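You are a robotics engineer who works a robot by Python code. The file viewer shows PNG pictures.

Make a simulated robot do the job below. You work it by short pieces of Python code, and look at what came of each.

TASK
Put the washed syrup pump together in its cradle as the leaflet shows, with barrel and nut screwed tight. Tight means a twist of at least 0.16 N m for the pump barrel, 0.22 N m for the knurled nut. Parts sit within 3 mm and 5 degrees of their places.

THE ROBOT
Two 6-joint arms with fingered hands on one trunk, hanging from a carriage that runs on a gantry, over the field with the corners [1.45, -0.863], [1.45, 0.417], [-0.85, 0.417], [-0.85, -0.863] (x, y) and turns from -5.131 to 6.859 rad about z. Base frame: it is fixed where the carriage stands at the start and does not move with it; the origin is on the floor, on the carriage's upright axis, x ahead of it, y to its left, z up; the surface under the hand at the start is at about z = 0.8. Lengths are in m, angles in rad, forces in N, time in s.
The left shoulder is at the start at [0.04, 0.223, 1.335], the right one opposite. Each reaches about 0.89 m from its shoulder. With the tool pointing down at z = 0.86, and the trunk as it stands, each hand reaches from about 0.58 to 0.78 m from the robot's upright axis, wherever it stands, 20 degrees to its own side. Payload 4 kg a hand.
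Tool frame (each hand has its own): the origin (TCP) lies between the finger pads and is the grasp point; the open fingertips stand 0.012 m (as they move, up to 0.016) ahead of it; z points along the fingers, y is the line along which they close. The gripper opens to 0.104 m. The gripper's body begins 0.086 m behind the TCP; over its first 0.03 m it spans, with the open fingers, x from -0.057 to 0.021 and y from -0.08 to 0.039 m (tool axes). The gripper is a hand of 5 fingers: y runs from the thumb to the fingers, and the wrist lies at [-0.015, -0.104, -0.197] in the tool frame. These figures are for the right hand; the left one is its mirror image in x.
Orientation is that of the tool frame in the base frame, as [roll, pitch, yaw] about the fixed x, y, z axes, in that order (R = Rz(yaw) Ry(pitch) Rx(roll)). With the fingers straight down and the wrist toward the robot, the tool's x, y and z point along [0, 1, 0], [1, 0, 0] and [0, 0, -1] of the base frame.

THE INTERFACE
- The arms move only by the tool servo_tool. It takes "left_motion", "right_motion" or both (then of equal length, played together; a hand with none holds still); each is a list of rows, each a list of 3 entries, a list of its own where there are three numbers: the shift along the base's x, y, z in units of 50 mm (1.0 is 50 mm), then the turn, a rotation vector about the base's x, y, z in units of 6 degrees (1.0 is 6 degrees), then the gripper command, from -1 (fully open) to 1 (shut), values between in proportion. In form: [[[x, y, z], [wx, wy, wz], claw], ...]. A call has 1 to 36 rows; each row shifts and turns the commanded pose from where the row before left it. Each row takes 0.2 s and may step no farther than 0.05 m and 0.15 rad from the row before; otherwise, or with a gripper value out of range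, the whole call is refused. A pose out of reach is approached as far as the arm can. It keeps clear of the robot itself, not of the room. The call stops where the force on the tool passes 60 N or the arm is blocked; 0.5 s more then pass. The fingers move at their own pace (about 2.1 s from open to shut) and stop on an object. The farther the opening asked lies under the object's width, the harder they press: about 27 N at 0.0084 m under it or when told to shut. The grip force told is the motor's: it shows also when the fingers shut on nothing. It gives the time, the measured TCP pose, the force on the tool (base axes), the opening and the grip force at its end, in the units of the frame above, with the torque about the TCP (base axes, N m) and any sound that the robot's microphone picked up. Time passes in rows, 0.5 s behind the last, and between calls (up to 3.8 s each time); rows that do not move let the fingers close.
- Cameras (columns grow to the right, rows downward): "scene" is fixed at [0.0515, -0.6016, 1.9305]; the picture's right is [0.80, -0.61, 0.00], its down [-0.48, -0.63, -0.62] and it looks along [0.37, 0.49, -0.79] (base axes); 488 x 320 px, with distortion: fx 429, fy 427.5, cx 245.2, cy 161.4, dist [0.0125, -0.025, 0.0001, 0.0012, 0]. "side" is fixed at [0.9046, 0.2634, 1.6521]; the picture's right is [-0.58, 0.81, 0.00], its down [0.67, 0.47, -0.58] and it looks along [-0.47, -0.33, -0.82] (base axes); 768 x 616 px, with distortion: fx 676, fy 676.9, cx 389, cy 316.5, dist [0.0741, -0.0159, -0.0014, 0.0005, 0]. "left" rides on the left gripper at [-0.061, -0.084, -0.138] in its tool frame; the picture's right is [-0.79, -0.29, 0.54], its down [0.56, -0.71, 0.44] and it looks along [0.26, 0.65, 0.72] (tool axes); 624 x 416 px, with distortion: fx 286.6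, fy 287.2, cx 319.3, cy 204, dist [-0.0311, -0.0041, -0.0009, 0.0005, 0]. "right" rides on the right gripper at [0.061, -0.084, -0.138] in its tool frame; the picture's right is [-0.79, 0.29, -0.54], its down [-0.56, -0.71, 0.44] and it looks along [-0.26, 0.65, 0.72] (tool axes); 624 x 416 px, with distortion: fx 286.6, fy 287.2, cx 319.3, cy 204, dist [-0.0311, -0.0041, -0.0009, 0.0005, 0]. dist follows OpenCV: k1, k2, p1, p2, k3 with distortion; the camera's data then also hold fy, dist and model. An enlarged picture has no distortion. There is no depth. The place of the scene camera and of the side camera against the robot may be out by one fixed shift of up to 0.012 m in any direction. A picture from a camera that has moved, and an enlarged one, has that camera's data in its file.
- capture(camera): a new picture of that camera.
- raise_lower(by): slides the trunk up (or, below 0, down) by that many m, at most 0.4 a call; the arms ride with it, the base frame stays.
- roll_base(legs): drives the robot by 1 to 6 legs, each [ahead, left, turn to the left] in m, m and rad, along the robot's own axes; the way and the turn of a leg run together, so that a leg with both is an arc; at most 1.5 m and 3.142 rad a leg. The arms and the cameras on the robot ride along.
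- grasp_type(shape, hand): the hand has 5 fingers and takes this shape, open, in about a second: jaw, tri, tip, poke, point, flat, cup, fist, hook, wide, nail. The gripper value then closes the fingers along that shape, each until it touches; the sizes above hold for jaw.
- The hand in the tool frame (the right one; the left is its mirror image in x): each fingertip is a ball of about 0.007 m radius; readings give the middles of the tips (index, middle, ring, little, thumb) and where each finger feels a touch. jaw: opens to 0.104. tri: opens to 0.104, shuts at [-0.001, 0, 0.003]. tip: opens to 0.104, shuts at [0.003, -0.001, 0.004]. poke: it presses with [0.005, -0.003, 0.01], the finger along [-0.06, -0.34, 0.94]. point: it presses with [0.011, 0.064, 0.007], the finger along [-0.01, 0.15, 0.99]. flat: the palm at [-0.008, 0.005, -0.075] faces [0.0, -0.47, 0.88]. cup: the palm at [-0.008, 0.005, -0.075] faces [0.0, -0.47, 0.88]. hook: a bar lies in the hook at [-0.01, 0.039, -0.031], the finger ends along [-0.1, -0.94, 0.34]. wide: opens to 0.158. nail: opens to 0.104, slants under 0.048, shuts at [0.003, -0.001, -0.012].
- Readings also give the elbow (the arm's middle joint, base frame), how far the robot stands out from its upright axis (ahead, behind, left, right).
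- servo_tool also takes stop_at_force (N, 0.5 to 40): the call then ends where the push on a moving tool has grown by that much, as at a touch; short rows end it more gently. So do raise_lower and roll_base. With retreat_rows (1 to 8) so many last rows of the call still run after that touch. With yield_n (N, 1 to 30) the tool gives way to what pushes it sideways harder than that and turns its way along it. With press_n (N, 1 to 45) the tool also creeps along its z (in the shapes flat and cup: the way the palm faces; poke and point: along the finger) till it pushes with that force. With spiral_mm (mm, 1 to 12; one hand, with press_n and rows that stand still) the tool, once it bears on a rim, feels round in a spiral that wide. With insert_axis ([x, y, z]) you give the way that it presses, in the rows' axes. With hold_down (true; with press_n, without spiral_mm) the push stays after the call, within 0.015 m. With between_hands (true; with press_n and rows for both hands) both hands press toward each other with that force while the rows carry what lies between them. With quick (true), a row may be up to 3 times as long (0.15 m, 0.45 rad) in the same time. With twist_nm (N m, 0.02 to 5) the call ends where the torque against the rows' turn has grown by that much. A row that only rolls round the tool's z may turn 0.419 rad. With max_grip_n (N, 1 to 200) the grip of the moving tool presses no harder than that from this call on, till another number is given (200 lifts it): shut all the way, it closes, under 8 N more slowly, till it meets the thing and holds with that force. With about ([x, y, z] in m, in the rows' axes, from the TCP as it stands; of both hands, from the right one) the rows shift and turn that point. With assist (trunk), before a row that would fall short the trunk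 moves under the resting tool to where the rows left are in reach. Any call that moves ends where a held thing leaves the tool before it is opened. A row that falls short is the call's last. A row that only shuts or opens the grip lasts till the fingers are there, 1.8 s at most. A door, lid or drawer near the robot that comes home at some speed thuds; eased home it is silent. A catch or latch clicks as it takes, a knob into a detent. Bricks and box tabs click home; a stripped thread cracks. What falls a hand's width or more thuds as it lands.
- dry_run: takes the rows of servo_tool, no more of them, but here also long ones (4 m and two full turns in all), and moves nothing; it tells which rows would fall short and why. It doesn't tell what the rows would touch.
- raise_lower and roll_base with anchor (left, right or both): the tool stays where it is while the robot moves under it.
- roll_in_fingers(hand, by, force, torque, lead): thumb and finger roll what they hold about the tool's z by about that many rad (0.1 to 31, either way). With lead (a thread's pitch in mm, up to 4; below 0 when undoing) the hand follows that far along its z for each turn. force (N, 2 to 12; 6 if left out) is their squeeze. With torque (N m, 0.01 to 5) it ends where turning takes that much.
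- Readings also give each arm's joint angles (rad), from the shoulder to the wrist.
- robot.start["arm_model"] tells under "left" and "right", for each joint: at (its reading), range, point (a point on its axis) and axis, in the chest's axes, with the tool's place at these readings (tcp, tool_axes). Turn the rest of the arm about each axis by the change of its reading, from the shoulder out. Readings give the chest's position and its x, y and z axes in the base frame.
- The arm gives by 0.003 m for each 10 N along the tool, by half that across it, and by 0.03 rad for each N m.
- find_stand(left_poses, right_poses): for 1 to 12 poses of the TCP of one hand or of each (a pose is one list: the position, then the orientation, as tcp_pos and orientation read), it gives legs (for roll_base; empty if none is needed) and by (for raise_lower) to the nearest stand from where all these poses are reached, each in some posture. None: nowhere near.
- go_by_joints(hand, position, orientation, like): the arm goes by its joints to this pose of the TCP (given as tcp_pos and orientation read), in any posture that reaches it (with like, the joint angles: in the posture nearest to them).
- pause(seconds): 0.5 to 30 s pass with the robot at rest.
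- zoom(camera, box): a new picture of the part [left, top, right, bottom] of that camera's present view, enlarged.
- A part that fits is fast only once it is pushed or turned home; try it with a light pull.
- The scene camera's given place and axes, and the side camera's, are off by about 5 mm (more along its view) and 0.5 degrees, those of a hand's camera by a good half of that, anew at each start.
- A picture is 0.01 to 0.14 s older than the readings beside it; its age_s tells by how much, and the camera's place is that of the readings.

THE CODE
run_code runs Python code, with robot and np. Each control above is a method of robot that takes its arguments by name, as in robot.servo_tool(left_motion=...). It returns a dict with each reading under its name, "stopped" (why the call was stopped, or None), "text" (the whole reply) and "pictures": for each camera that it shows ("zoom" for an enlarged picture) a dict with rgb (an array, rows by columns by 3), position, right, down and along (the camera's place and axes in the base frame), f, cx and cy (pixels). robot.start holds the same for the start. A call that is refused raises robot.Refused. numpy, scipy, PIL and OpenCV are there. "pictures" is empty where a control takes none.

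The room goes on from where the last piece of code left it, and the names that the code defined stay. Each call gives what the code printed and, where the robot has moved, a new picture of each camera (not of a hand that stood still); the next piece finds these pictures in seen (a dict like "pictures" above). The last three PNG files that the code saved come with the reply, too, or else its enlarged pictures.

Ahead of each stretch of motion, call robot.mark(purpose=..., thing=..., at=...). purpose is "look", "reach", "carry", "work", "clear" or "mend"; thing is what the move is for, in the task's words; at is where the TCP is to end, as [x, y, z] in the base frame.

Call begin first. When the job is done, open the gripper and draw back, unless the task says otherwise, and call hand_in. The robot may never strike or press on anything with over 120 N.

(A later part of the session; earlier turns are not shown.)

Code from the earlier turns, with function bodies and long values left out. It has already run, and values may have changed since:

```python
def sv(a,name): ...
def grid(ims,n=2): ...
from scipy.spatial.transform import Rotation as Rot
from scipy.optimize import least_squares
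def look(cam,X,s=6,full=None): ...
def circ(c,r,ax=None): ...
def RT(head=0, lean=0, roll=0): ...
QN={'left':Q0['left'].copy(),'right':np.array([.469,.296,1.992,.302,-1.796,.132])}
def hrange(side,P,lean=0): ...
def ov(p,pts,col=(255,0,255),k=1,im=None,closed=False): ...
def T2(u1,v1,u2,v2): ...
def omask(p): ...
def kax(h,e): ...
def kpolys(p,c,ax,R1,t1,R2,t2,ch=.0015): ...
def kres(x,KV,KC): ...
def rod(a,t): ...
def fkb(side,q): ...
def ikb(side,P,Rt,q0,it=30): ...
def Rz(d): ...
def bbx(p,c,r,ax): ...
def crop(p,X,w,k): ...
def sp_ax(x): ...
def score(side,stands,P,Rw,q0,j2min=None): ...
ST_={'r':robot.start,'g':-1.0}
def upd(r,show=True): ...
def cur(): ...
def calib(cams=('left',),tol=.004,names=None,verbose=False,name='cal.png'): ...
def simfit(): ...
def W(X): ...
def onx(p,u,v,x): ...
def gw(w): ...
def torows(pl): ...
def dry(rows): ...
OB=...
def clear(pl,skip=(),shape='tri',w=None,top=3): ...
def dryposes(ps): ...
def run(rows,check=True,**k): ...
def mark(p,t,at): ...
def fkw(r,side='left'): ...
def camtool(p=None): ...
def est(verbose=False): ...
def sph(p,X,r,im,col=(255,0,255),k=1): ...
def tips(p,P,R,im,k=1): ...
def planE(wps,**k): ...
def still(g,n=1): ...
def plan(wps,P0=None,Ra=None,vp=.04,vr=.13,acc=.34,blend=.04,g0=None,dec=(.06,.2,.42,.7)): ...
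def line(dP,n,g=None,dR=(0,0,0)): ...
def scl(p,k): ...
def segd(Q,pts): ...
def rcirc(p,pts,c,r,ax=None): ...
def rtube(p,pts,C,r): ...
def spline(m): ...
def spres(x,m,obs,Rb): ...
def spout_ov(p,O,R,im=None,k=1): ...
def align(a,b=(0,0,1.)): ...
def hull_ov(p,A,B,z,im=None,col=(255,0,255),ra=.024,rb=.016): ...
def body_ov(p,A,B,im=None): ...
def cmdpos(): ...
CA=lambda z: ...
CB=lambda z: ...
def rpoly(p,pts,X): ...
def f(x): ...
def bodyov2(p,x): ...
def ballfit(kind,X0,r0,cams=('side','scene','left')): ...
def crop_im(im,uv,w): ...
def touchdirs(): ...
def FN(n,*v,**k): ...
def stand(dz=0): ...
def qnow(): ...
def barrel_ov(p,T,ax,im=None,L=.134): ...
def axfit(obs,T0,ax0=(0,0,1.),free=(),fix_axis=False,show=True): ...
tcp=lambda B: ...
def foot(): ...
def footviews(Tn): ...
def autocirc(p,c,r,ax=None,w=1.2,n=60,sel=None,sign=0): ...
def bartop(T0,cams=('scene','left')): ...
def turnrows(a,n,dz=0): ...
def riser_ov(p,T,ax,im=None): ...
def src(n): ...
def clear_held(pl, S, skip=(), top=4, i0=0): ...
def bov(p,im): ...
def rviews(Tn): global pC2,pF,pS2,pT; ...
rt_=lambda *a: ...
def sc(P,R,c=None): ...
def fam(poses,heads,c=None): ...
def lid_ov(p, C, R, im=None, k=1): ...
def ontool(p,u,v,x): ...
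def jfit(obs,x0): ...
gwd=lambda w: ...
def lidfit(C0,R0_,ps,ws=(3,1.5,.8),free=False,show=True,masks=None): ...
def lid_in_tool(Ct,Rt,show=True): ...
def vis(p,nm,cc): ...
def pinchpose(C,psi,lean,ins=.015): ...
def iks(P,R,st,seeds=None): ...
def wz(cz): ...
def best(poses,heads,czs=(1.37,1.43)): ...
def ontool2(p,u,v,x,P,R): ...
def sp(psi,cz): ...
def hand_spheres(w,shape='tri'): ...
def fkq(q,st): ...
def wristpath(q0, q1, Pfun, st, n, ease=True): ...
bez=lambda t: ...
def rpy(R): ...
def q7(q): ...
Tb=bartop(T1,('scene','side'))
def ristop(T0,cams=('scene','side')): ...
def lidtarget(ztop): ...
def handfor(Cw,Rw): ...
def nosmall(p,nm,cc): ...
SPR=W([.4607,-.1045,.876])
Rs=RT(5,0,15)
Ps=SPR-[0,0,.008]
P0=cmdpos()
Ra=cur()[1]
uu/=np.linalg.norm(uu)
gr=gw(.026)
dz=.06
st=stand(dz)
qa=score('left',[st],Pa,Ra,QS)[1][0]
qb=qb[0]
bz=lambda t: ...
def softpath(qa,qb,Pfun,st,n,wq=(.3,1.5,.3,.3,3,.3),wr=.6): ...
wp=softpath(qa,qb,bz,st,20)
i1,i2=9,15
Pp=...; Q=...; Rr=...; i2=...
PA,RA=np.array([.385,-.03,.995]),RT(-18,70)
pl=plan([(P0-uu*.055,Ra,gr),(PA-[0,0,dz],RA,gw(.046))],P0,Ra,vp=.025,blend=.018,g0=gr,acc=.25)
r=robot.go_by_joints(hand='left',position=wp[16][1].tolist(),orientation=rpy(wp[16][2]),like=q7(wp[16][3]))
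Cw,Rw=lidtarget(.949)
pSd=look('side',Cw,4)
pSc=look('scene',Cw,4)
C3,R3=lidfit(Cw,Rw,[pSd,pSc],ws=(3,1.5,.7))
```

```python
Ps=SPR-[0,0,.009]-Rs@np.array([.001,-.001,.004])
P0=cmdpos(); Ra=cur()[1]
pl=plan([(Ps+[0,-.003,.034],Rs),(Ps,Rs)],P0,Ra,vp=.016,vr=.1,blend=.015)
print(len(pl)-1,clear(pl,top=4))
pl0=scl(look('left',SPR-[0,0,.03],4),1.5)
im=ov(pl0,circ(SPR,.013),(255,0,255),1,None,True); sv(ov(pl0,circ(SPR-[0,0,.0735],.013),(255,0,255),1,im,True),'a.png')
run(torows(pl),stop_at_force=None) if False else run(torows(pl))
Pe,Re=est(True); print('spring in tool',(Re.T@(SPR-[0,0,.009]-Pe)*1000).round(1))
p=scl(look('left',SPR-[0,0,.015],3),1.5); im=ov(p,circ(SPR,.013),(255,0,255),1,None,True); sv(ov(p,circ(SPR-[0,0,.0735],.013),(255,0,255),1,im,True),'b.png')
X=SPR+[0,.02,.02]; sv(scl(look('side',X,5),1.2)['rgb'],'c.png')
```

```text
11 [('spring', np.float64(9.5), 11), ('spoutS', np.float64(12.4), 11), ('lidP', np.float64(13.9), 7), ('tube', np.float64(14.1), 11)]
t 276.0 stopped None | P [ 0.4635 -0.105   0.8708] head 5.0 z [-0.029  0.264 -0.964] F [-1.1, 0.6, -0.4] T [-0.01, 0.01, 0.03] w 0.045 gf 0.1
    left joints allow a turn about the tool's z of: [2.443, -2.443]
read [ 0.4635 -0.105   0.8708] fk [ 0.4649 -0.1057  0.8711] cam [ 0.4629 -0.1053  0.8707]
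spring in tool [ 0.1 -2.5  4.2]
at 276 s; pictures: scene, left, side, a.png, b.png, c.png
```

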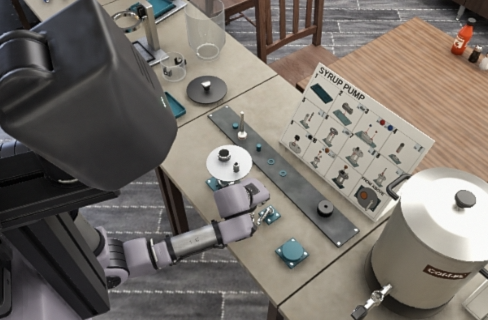

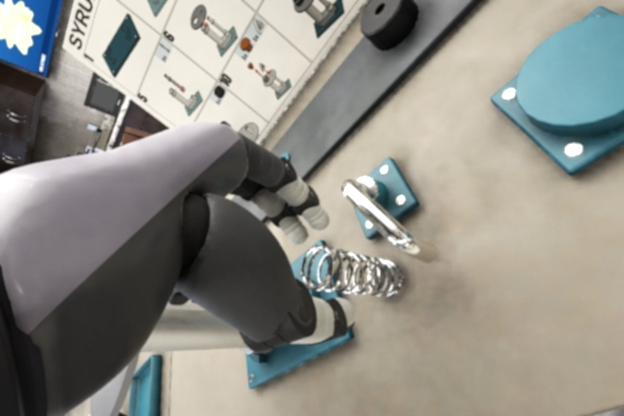

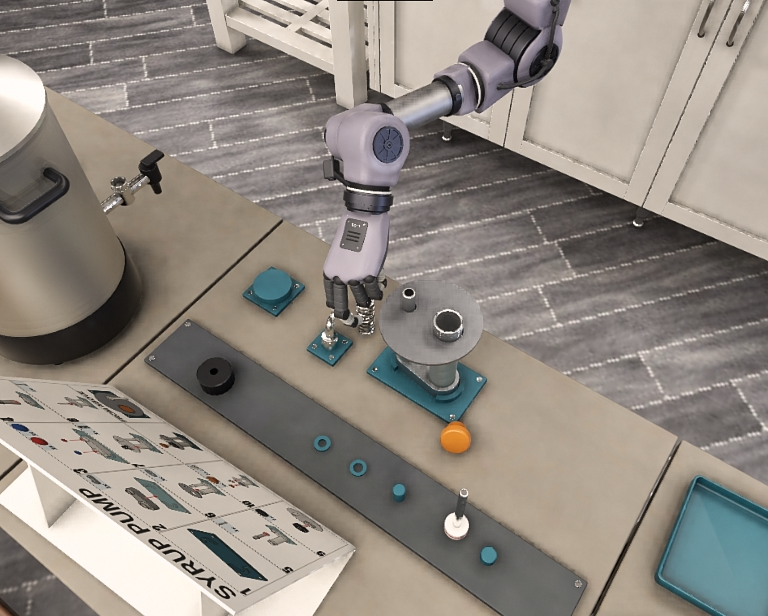

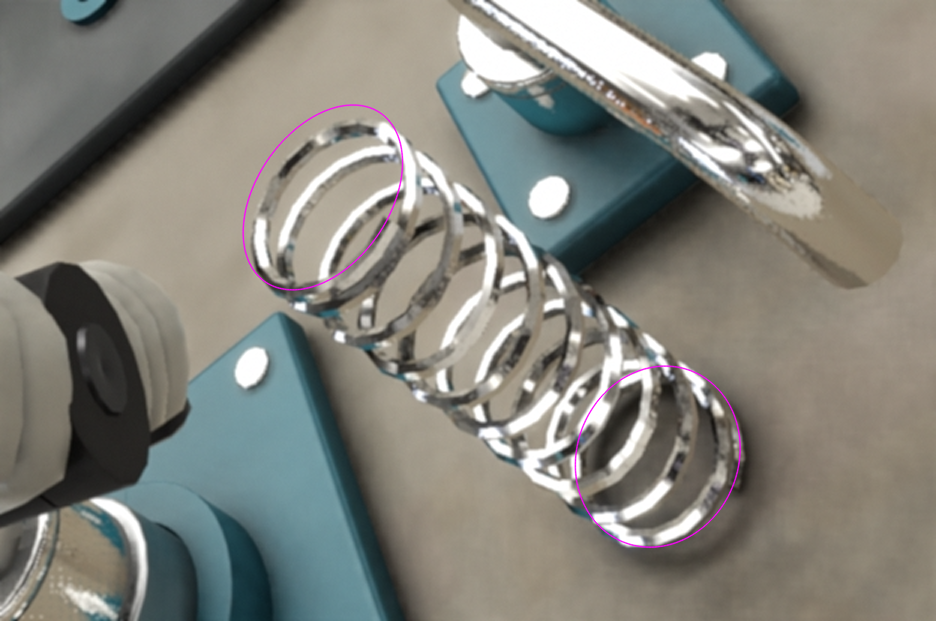

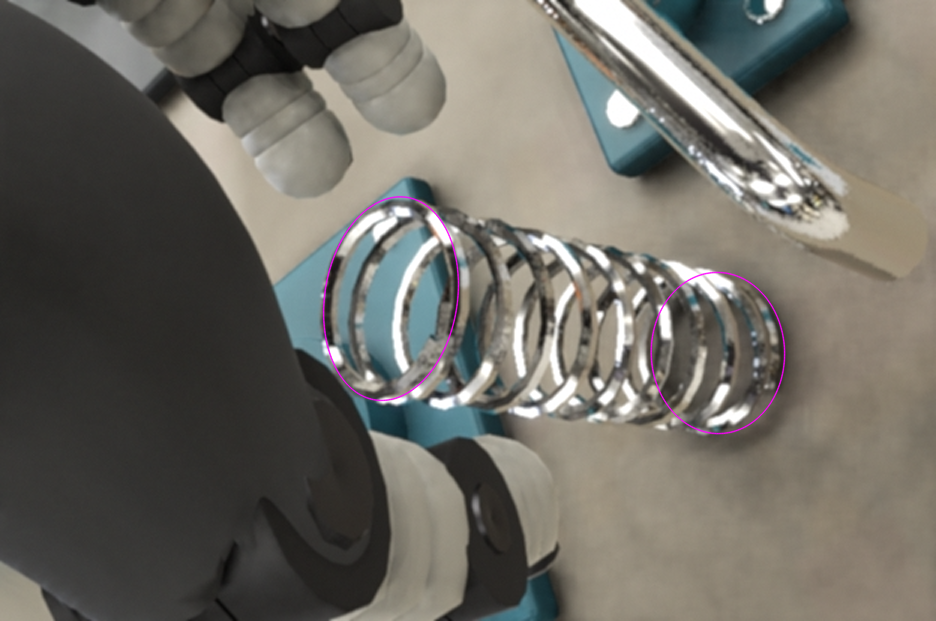

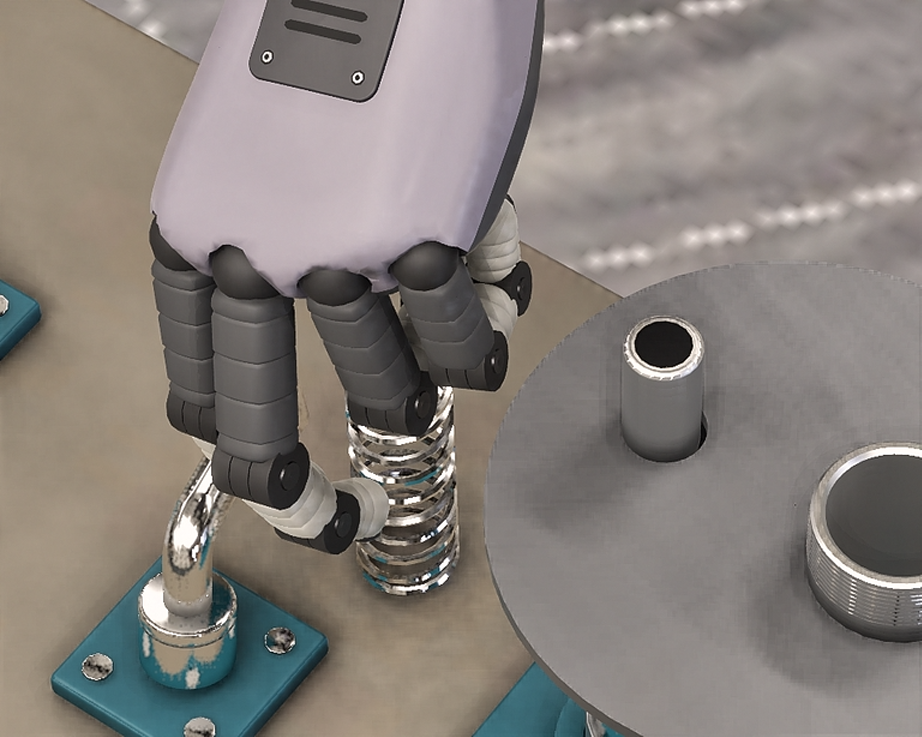

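```python
run(still(1.0,2),max_grip_n=8); print(ST_['r']['left_fingertips'])
p=scl(look('left',SPR-[0,0,.015],3),1.5); im=ov(p,circ(SPR,.013),(255,0,255),1,None,True); sv(ov(p,circ(SPR-[0,0,.0735],.013),(255,0,255),1,im,True),'b.png')
X=SPR+[0,.0,-.03]; p=look('side',X,6); im=ov(p,circ(SPR,.013),(255,0,255),1,None,True); sv(ov(p,circ(SPR-[0,0,.0735],.013),(255,0,255),1,im,True),'c.png')
```

```text
t 277.7 stopped None | P [ 0.4634 -0.1051  0.8705] head 5.0 z [-0.029  0.264 -0.964] F [-0.4, 0.5, 0.9] T [-0.05, -0.01, 0.0] w 0.021 gf 7.9
    left_mean force: [0.09, 0.1, 0.12]
    left_touch: [[-0.005, 0.0119, 0.0036], [0.0074, 0.0114, 0.0032], -, -, [0.0002, -0.0123, 0.0025]]
    left joints allow a turn about the tool's z of: [2.443, -2.443]
[[-0.0072, 0.0165, 0.0037], [0.0105, 0.0154, 0.0037], [0.0262, -0.007, -0.0594], [0.0418, -0.0103, -0.0648], [0.0001, -0.0175, 0.0031]]
at 278 s; pictures: scene, left, side, b.png, c.png
```

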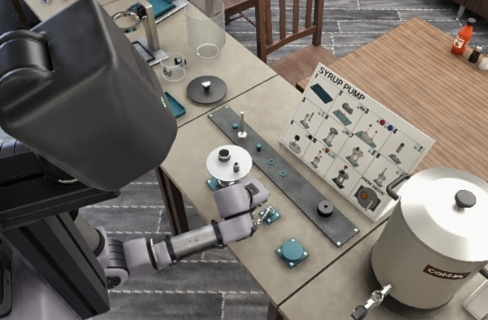

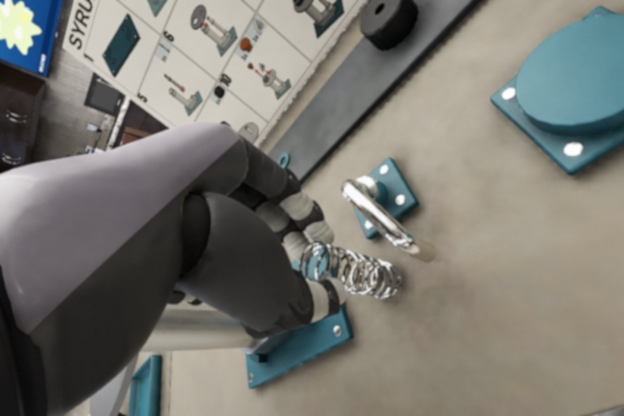

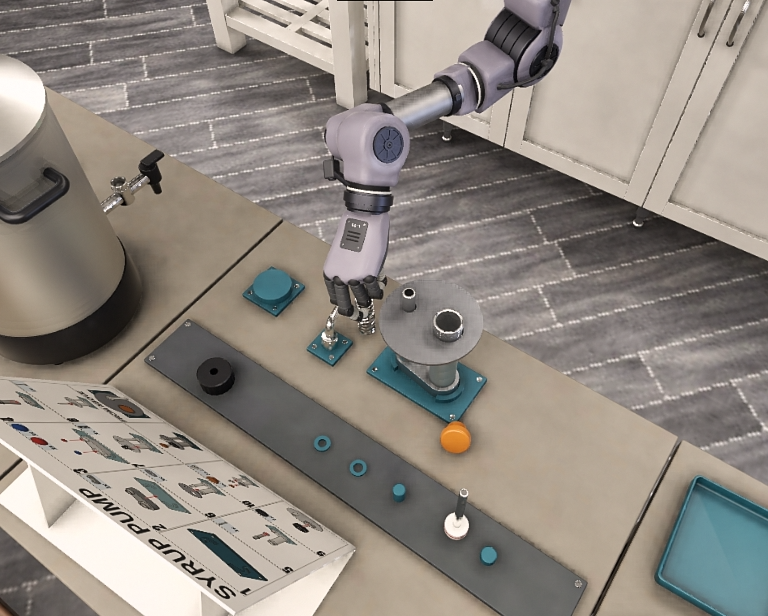

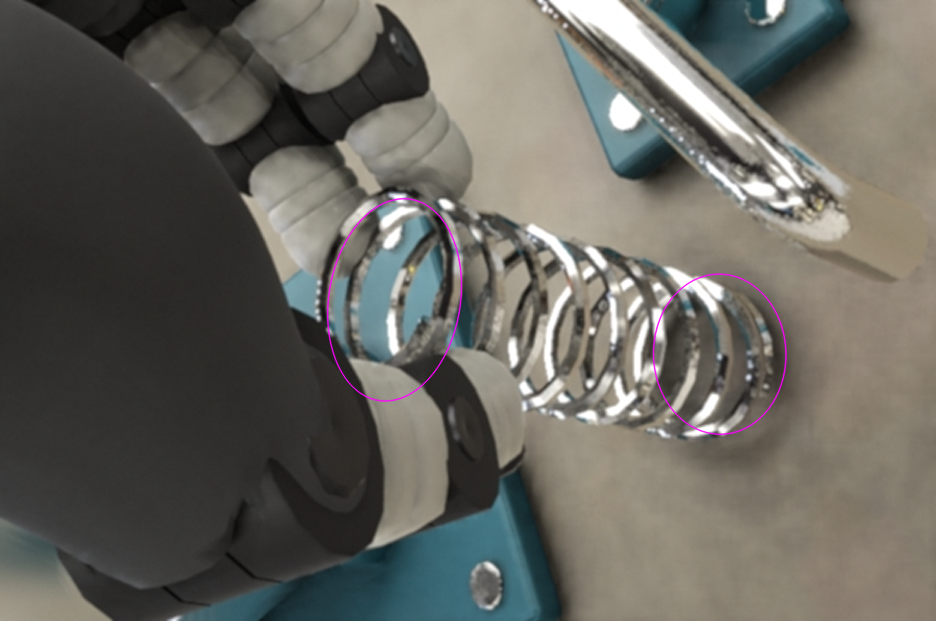

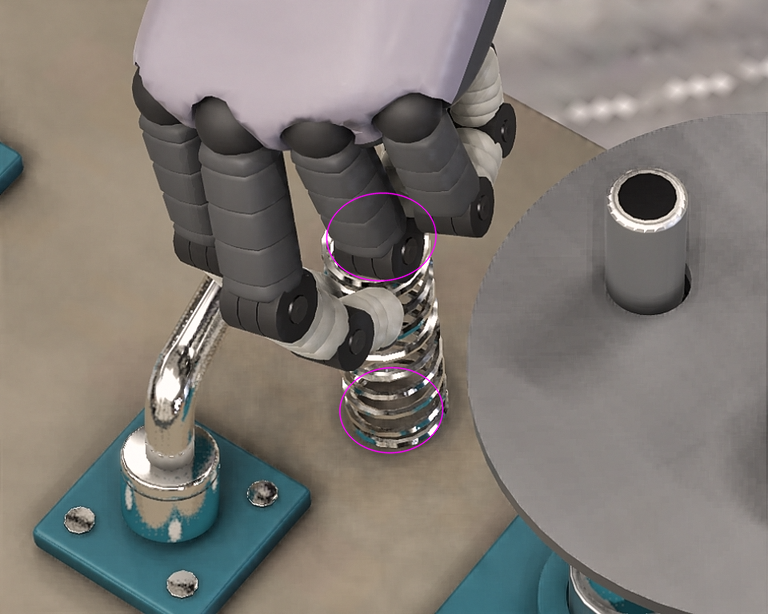

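```python
P0=cmdpos()
SS=np.array([np.r_[Rs.T@(SPR-[0,0,d]-P0),.014] for d in np.linspace(.015,.0605,6)])
PHs=np.r_[Tb[:2]+(P0-SPR)[:2]+[0,-.001],1.046]
pl=plan([(np.array([.458,-.107,1.05]),Rs),(np.array([.466,-.01,1.064]),Rs),(PHs,Rs)],P0,Rs,vp=.03,blend=.045,acc=.25)
print(len(pl)-1,clear(pl,skip=('spring',),w=.022,top=3),clear_held(pl,SS,skip=('spring','table')))
mark('carry','spring',PHs-[0,0,.06])
run(torows(pl))
Pe,Re=est(True)
St=Pe+(SPR-P0)
def spr_ov(p,T,a=np.array([0,0,1.]),im=None):
    im=ov(p,circ(T,.013,a),(255,0,255),1,im,True); im=ov(p,circ(T-a*.0725,.013,a),(255,0,255),1,im,True); return ov(p,circ(Tb,.0154),(0,255,0),1,im,True)
X=St-[0,0,.05]
pa=scl(look('left',X,3),1.5); pb=crop(look('side',X,6),X,480,1.3); pc=crop(look('scene',X,6),X,260,2.4)
sv(spr_ov(pa,St),'a.png'); sv(grid([spr_ov(pb,St),spr_ov(pc,St)],2),'b.png')
```

```text
15 [('lidP', np.float64(11.6), 2), ('tube', np.float64(14.7), 0), ('spoutS', np.float64(18.8), 0)] [('pump', np.float64(10.2), 14), ('riserP', np.float64(13.4), 10), ('pegplate', np.float64(21.3), 0), ('tube', np.float64(22.9), 0)]
t 281.1 stopped None | P [0.4821 0.0387 1.0448] head 5.0 z [-0.029  0.264 -0.964] F [0.9, -0.7, -0.5] T [-0.02, 0.04, -0.02] w 0.0209 gf 7.9
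    left_touch: [[-0.0041, 0.0125, 0.0043], [0.0075, 0.0121, 0.0024], -, -, [0.0, -0.0128, 0.0028]]
    left joints allow a turn about the tool's z of: [1.92, -1.396]
read [0.4821 0.0387 1.0448] fk [0.4822 0.0396 1.0453] cam [0.4802 0.0391 1.0436]
at 281 s; pictures: scene, left, side, a.png, b.png
```

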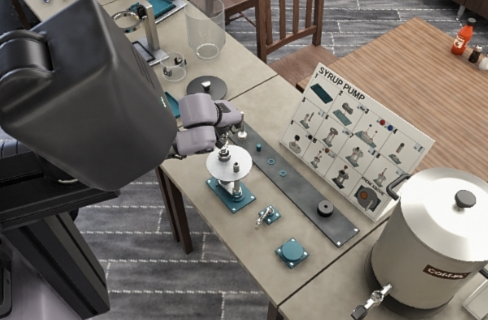

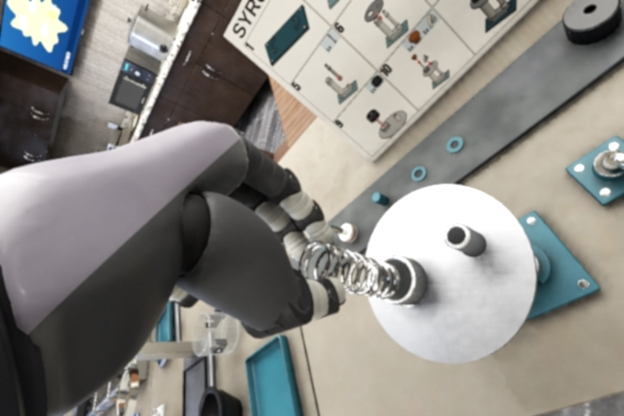

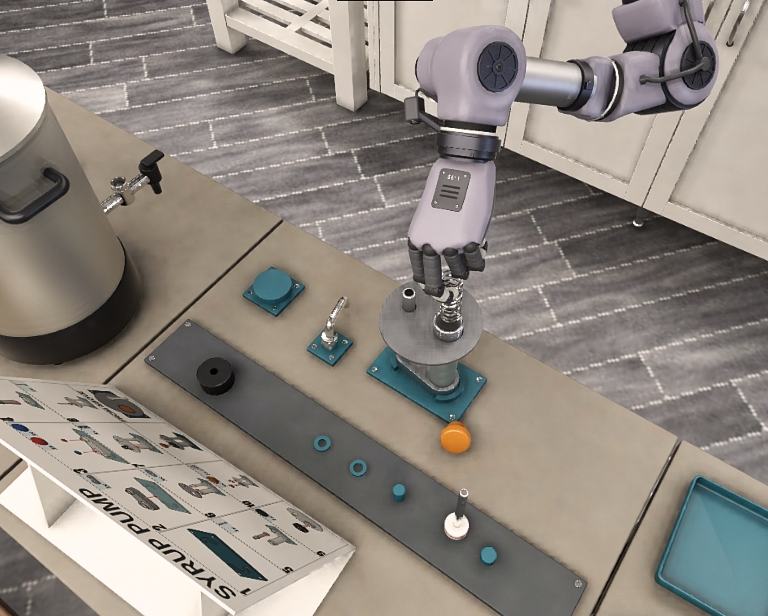

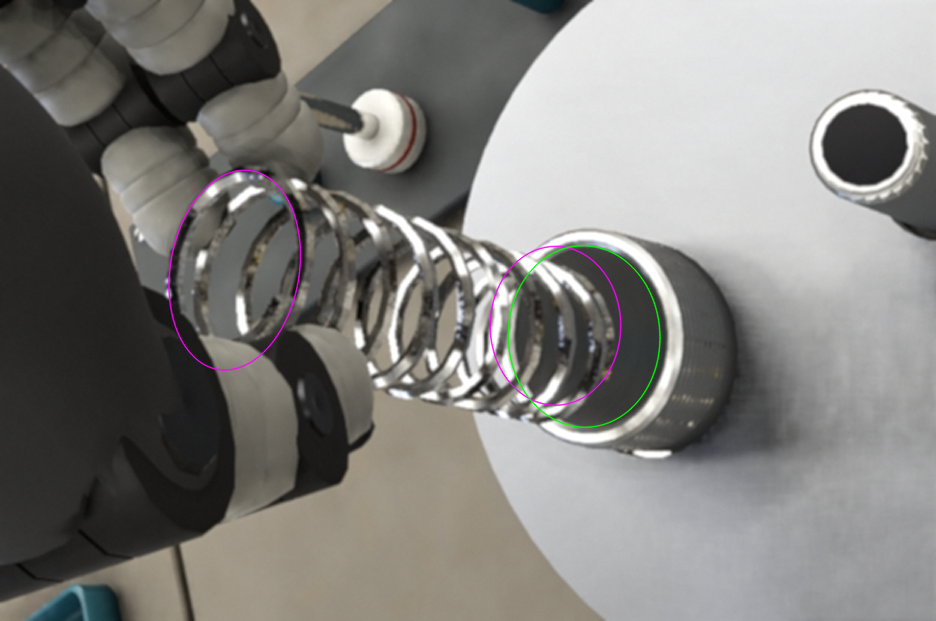

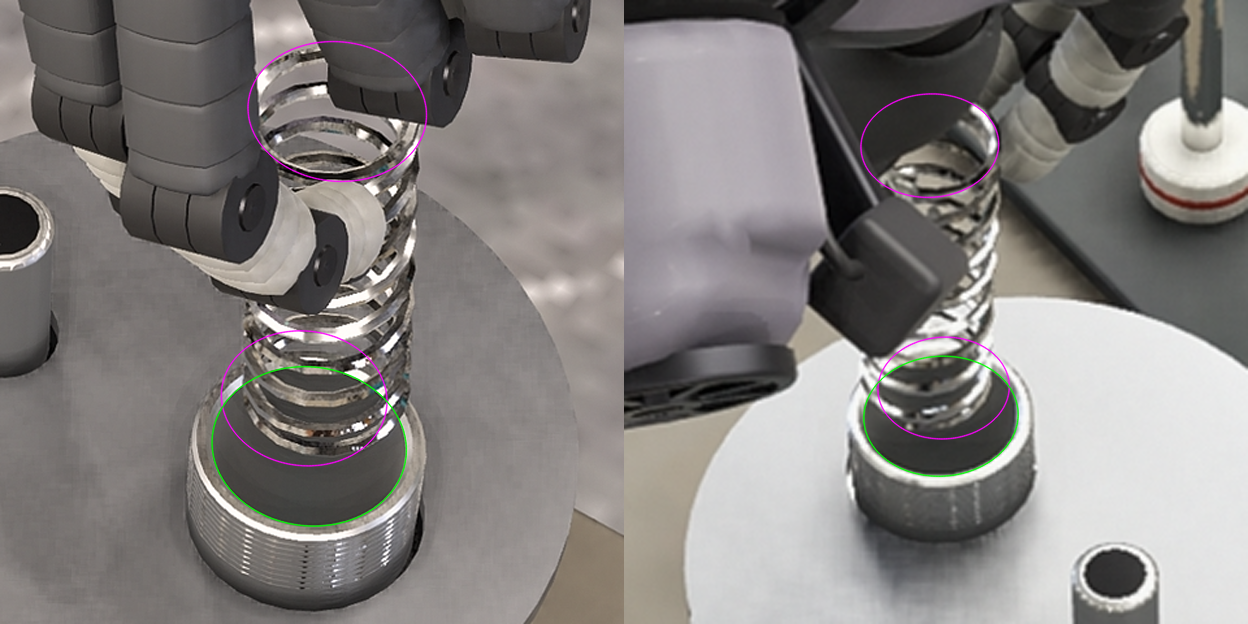

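```python
calib(('left',),name=None)
pa=scl(look('left',X,3),1.5) if False else pa
obs=[(pb,(0,0),('side',0,.073,'r'),[(245,330),(245,390),(417,160),(414,260),(410,390)]),(pb,(0,0),('L','r'),[(270,440),(330,454),(385,435)]),
(pc,(624,0),('side',0,.073,'r'),[(862,360),(864,400),(1000,140),(998,220),(993,330),(991,390)]),(pc,(624,0),('L','r'),[(900,428),(935,433),(970,420)]),
(pa,(0,0),('side',0,.073,'r'),[(300,182),(390,208),(500,243),(575,275),(385,392),(450,405),(520,418)]),(pa,(0,0),('L','r'),[(613,330),(607,372),(590,400)]),(pa,(0,0),(0,'r'),[(168,280),(185,210),(235,168)])]
T,a,fr=axfit(obs,St,free=(('r',.013),('L',.0725)))
F=T-a*fr[1]; print('foot',F,((F-Tb)*1000).round(1))
sv(spr_ov(pa,T,a),'a.png'); sv(grid([spr_ov(pb,T,a),spr_ov(pc,T,a)],2),'b.png'); print(cmdpos(),est(True)[0])
```

```text
le c1 [1.3 0.1]; le c2 [1.5 0.2]; le p3 [1.4 0.1]; le p4 [1.5 0.1]; 
resid mm rms 0.1 [('r3', 'scene', None, np.float64(0.52)), ('c4', 'left', ('left', 3), np.float64(0.25)), ('blue', 'scene', None, np.float64(0.24)), ('r1', 'left', ('left', 3), np.float64(0.24)), ('p3', 'scene', None, np.float64(0.21))]
top [0.4807 0.04   1.0507] axis deg [ 2.12 -2.53] {'r': np.float64(12.75), 'L': np.float64(72.59)} rms 0.26
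   [('si', 0.06, 0.25), ('si', -0.12, 0.24), ('sc', 0.03, 0.1), ('sc', 0.35, 0.07), ('le', -0.01, 0.32), ('le', -0.28, 0.18), ('le', 0.01, 0.13)]
foot [0.478  0.0432 0.9783] [-2.7  0.4 11.9]
read [0.4821 0.0387 1.0448] fk [0.4822 0.0396 1.0453] cam [0.4805 0.0395 1.044 ]
[0.482  0.0404 1.046 ] [0.4805 0.0395 1.044 ]
at 281 s; pictures: scene, side, a.png, b.png
```

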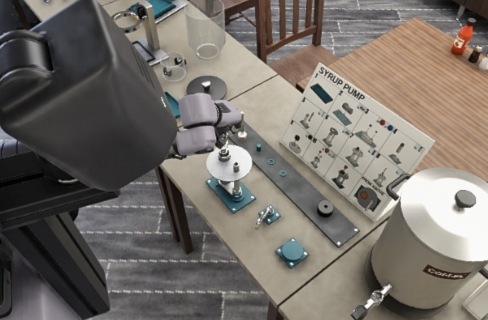

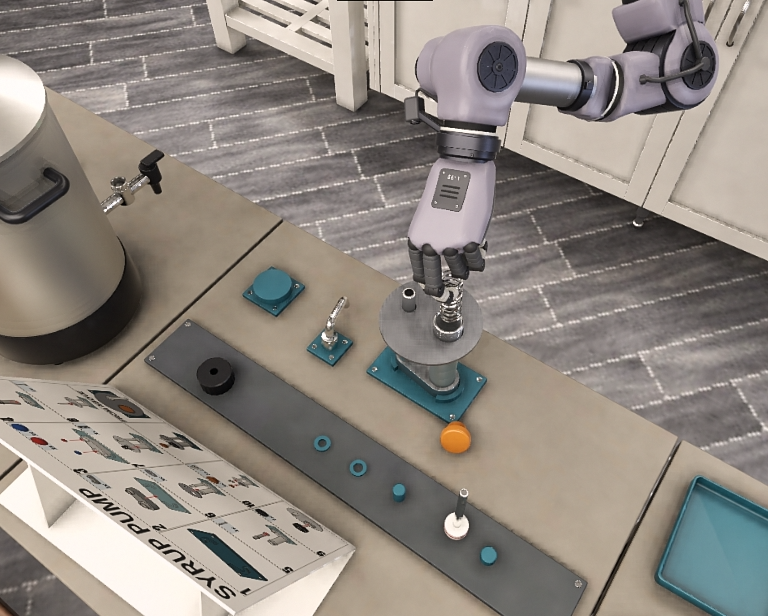

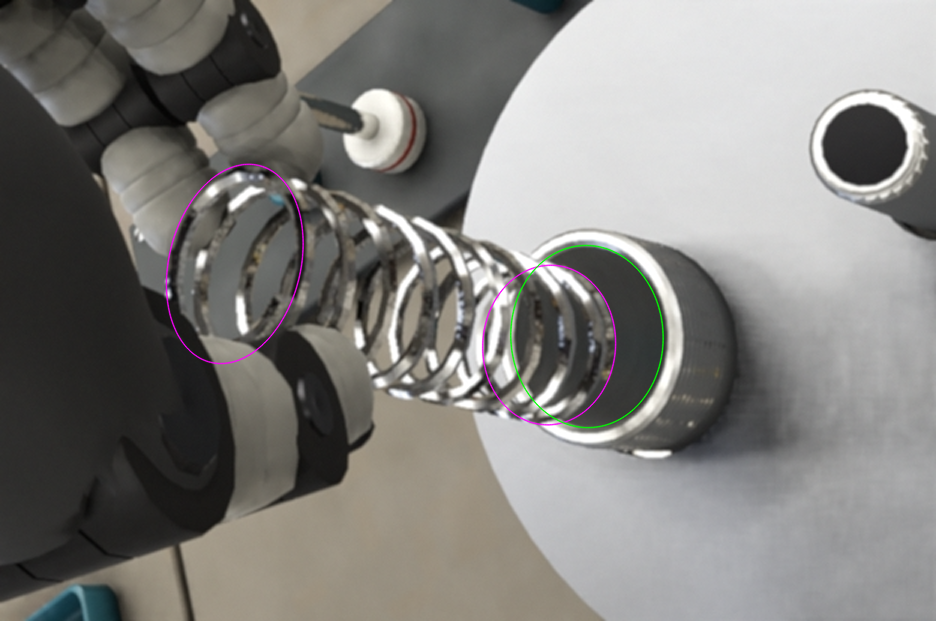

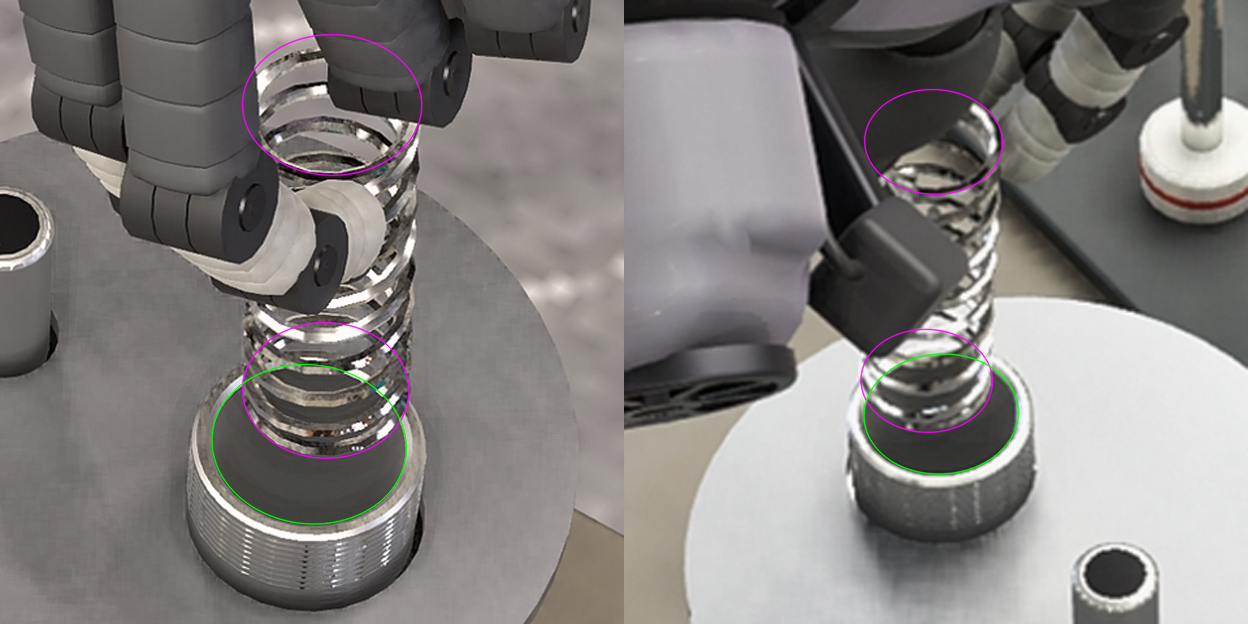

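```python
Pe,Re=est(); Ral=align(a); rv=Rot.from_matrix(Ral).as_rotvec()
Pn=F+Ral@(Pe-F)+[Tb[0]-F[0]-.0003,Tb[1]-F[1]-.0006,-.007]
P0=cmdpos(); d=Pn-Pe; rest=.9825-(P0[2]+d[2]); print(d,rest)
rows=line(d,3,dR=rv)+line([0,0,-.010],3)+line([0,0,rest+.010],9)
run(rows,stop_at_force=3)
Pe,Re=est(True); X=Tb+[0,0,.005]
sv(scl(look('left',X,3),1.5)['rgb'],'a.png'); sv(grid([crop(look('side',X,6),X,480,1.3)['rgb'],crop(look('scene',X,6),X,260,2.4)['rgb']],2),'b.png')
```

```text
[-0.0001  0.0019 -0.0069] -0.05662053568931402
t 284.6 stopped None | P [0.4837 0.0431 0.981 ] head 5.1 z [ 0.005  0.217 -0.976] F [-0.6, 0.0, 0.5] T [0.0, -0.02, -0.01] w 0.0198 gf 7.7
    left_touch: [[-0.0046, 0.0121, 0.0048], [0.0067, 0.0109, 0.0035], -, -, [-0.0002, -0.013, 0.0034]]
    left joints allow a turn about the tool's z of: [2.094, -1.571]
read [0.4837 0.0431 0.981 ] fk [0.4833 0.0425 0.9807] cam [0.4829 0.0424 0.98  ]
at 285 s; pictures: scene, left, side, a.png, b.png
```

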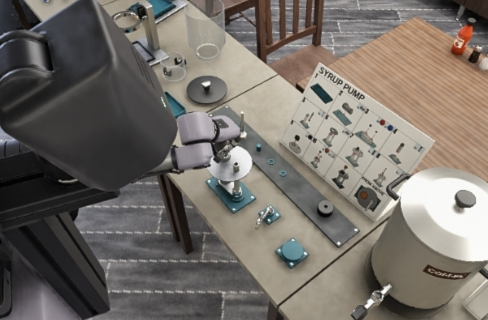

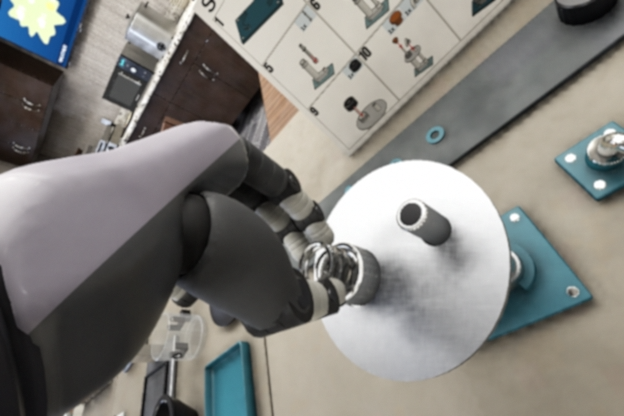

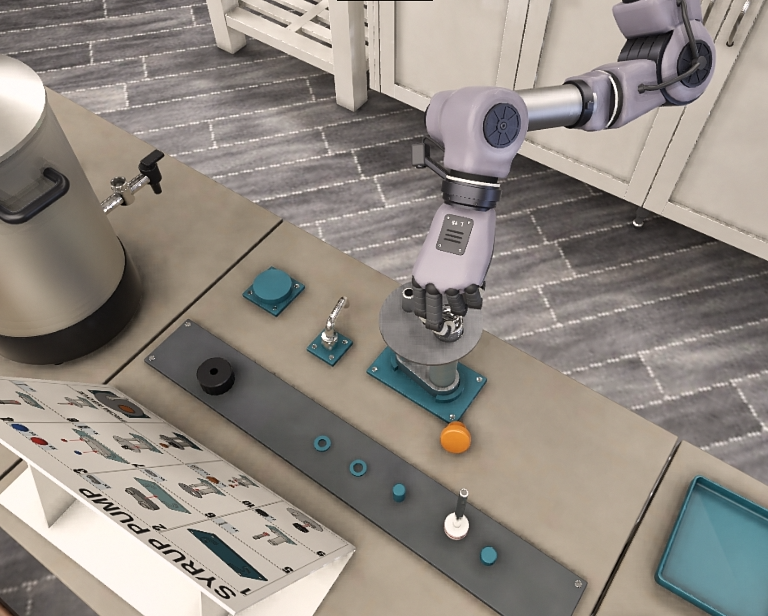

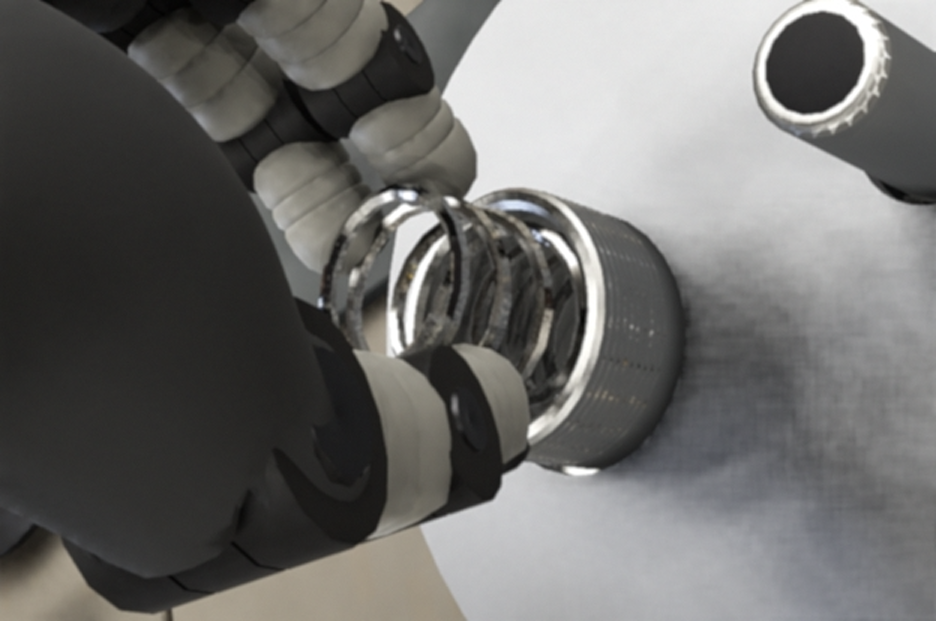

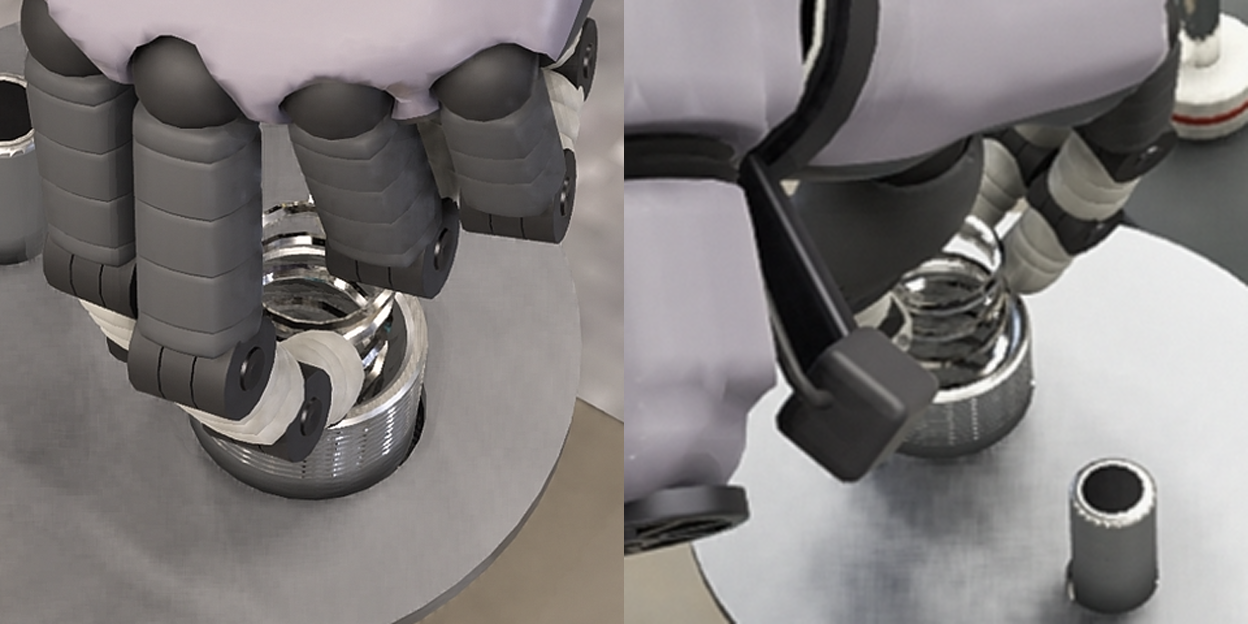

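```python
PL=W([.6416,.168,.9304]); print(PL)
def plg_ov(p,T,a=np.array([0,0,1.]),im=None):
    for d,r_ in((0,.0049),(PLG['d1'],PLG['rp']),(PLG['L'],PLG['rp'])): im=ov(p,circ(T-a*d,r_,a),(255,0,255),1,im,True)
    return im
PLG=dict(d1=.1044,L=.1198,rp=.0145)
X=PL-[0,0,.06]; pb=crop(look('side',X,5),X,560,1.5); pc=crop(look('scene',X,6),X,280,3)
sv(grid([plg_ov(pb,PL)[:,160:680],plg_ov(pc,PL)[:,160:680],pb['rgb'][:,160:680]],3),'a.png')
s0=stand(); print(s0)
for hd in (30,15,0,-15,-30):
    print(hd,[round(float(score('left',[s0],X_,RT(hd),QN['left'])[0][0]),2) for X_ in (PL-[0,0,.01],PL+[0,0,.03],[.58,.12,1.08],Tb+[0,0,.12],Tb+[0,0,.07])],[round(float(score('left',[s0],Tb+[0,0,.12],RT(hd,0,ro),QN['left'])[0][0]),2) for ro in (5,10)])
```

```text
[0.6422 0.1688 0.9301]
[-0.0777, -0.2884, np.float64(-18.293630149146423), 1.3924]
30 [0.5, 0.64, 0.54, 0.33, 0.43] [0.2, 0.13]
15 [0.52, 0.67, 0.72, -1.0, 0.4] [0.32, 0.33]
0 [0.47, 0.63, 0.8, -1.0, -1.0] [-1.0, -1.0]
-15 [0.28, 0.5, 0.85, -1.0, -1.0] [-1.0, -1.0]
-30 [-1.0, 0.16, 0.92, -1.0, -1.0] [-1.0, -1.0]
at 285 s; pictures: a.png
```

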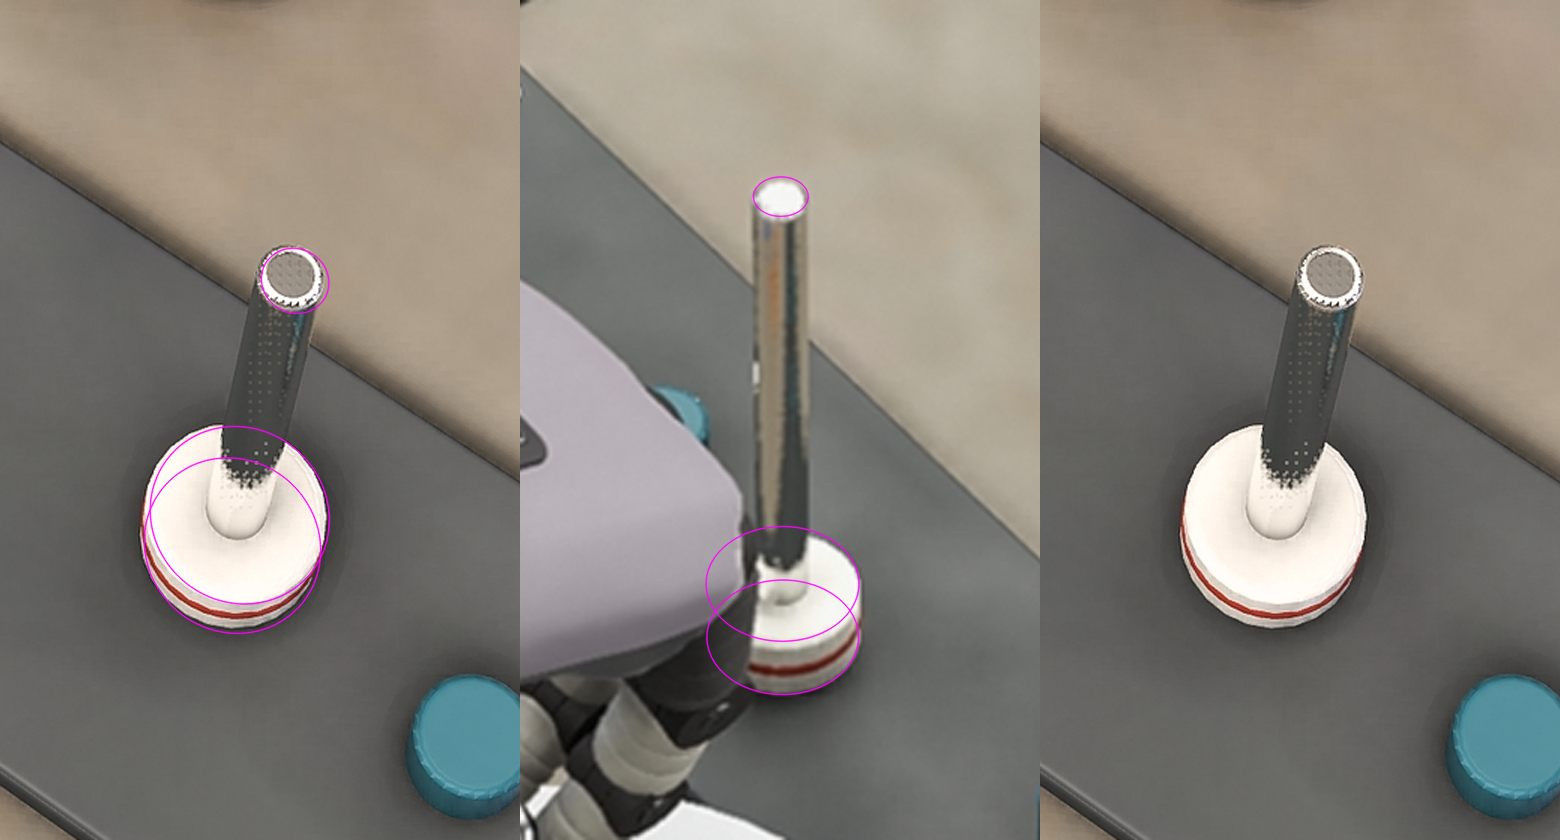

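```python
obs=[(pb,(-160,0),('d1','rp'),[(143,510),(170,445),(220,424),(300,450),(327,515),(300,578),(238,604),(170,578)]),
(pb,(-160,0),('L','rp'),[(170,602),(235,627),(290,608)]),
(pb,(-160,0),('side',.003,.1,'rr'),[(256,280),(238,360),(212,480),(321,290),(300,380),(272,495)]),
(pb,(-160,0),(0,'rt'),[(266,273),(290,250),(315,273),(290,297)]),
(pc,(360,0),('d1','rp'),[(861,585),(840,547),(780,641),(835,625)]),(pc,(360,0),('L','rp'),[(780,695),(830,682)]),
(pc,(360,0),('side',.003,.1,'rr'),[(753,220),(756,450),(808,220),(808,400),(807,540)]),(pc,(360,0),(0,'rt'),[(759,196),(780,180),(801,196),(780,212)])]
PL,_,fr=axfit(obs,PL,fix_axis=True,free=(('d1',.1044),('L',.1198),('rp',.0145),('rr',.005),('rt',.004)))
PLG=dict(d1=fr[0],L=fr[1],rp=fr[2])
hp=10; Rq=RT(hp); Pq=PL-[0,0,.016]-Rq@np.array([.0015,0,.004])
P0=cmdpos(); Ra=cur()[1]; g1=gw(.034)
pl=plan([(P0+[0,0,.025],Ra,g1),(np.array([.60,.14,.995]),Rq,g1),(Pq+[0,0,.036],Rq,g1)],P0,Ra,vp=.04,blend=.03,g0=g1)
OB.pop('spring')
print(len(pl)-1,clear(pl,top=4)); print(dry(torows(pl)+line([0,0,-.036],3)))
print(dryposes([(Pq+[0,0,.05],Rq),([.58,.12,1.08],Rq),(Tb+[0,0,.125],Rq),(Tb+[0,0,.06],Rq)]))
```

```text
top [0.6419 0.1681 0.9308] axis deg [-0. -0.] {'d1': np.float64(105.0), 'L': np.float64(119.61), 'rp': np.float64(14.69), 'rr': np.float64(4.83), 'rt': np.float64(3.68)} rms 0.3
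   [('si', 0.24, 0.46), ('si', -0.09, 0.09), ('si', 0.0, 0.12), ('si', -0.12, 0.17), ('sc', -0.28, 0.27), ('sc', 0.06, 0.1), ('sc', -0.01, 0.19), ('sc', 0.14, 0.2)]
10 [('pump', np.float64(6.3), 0), ('plunger', np.float64(21.2), 10), ('lidP', np.float64(21.8), 0), ('riserP', np.float64(43.8), 0)]
every row is in reach
left hand would fall short: row 3, 4 (row 3: the arm can't take that pose from this posture; short by 0.06 m and 0.0 rad; another posture of the arm reaches the last pose; with assist the robot looks for a place from which the rows are in reach)
at 285 s; pictures: scene, side
```

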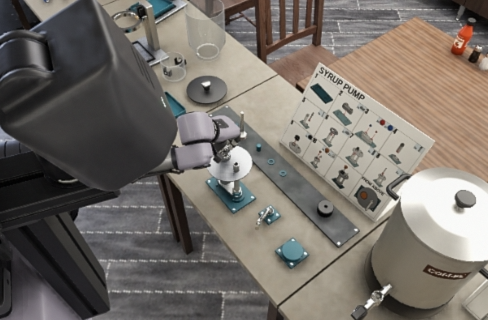

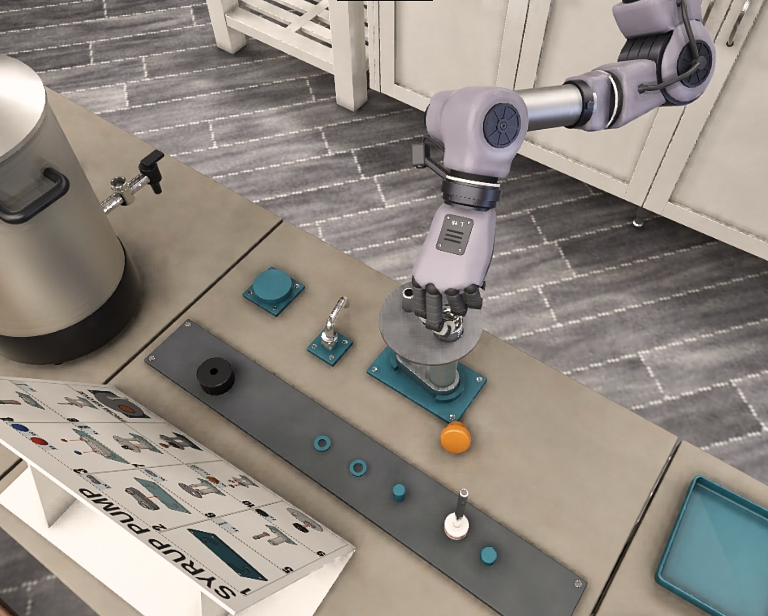

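```python
for dz in (0,.03,.06):
  for hd in (40,30,20,10,0,-15):
    o=[score('left',[stand(dz)],X_,RT(hd),qnow()) for X_ in (Pq,Tb+[0,0,.122],Tb+[0,0,.06])]
    print(dz,hd,[round(float(x[0][0]),2) for x in o],o[1][1][0].round(2))
print(qnow())
```

```text
0 40 [0.45, 0.16, 0.33] [ 0.05  0.71  2.13  0.14 -1.84  1.16]
0 30 [0.5, 0.33, 0.45] [-0.07  0.88  2.18  0.32 -1.68  1.19]
0 20 [0.52, 0.3, 0.42] [-0.31  1.26  2.22  0.51 -1.34  1.38]
0 10 [0.51, -1.0, 0.41] [-0.25  1.17  2.2   0.57 -1.3   1.12]
0 0 [0.47, -1.0, 0.43] [-0.31  1.27  2.2   0.71 -1.11  0.98]
0 -15 [0.29, -1.0, -1.0] [-0.31  1.34  2.17  0.97 -0.92  0.63]
0.03 40 [0.29, 0.24, 0.41] [ 0.01  0.65  2.08  0.08 -1.77  1.15]
0.03 30 [0.34, 0.38, 0.52] [-0.09  0.79  2.13  0.23 -1.62  1.14]
0.03 20 [0.37, 0.36, 0.49] [-0.21  0.99  2.16  0.37 -1.42  1.16]
0.03 10 [0.36, -1.0, 0.48] [-0.45  1.33  2.16  0.48 -1.09  1.32]
0.03 0 [0.3, -1.0, 0.48] [-0.36  1.22  2.15  0.6  -1.06  0.99]
0.03 -15 [-1.0, -1.0, 0.51] [-0.43  1.37  2.12  0.84 -0.79  0.71]
0.06 40 [0.02, 0.32, 0.49] [-0.02  0.6   2.02  0.03 -1.69  1.14]
0.06 30 [0.11, 0.45, 0.59] [-0.1   0.71  2.07  0.15 -1.56  1.09]
0.06 20 [0.15, 0.42, 0.56] [-0.19  0.85  2.09  0.28 -1.4   1.06]
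0.06 10 [0.11, 0.41, 0.55] [-0.31  1.03  2.1   0.4  -1.2   1.05]
0.06 0 [-1.0, 0.42, 0.55] [-0.5   1.3   2.09  0.48 -0.9   1.14]
0.06 -15 [-1.0, -1.0, 0.58] [-0.49  1.33  2.05  0.69 -0.73  0.78]
[-0.143  0.613  1.97   0.066 -1.321  0.588]
at 285 s; pictures: none, as the robot has not moved
```

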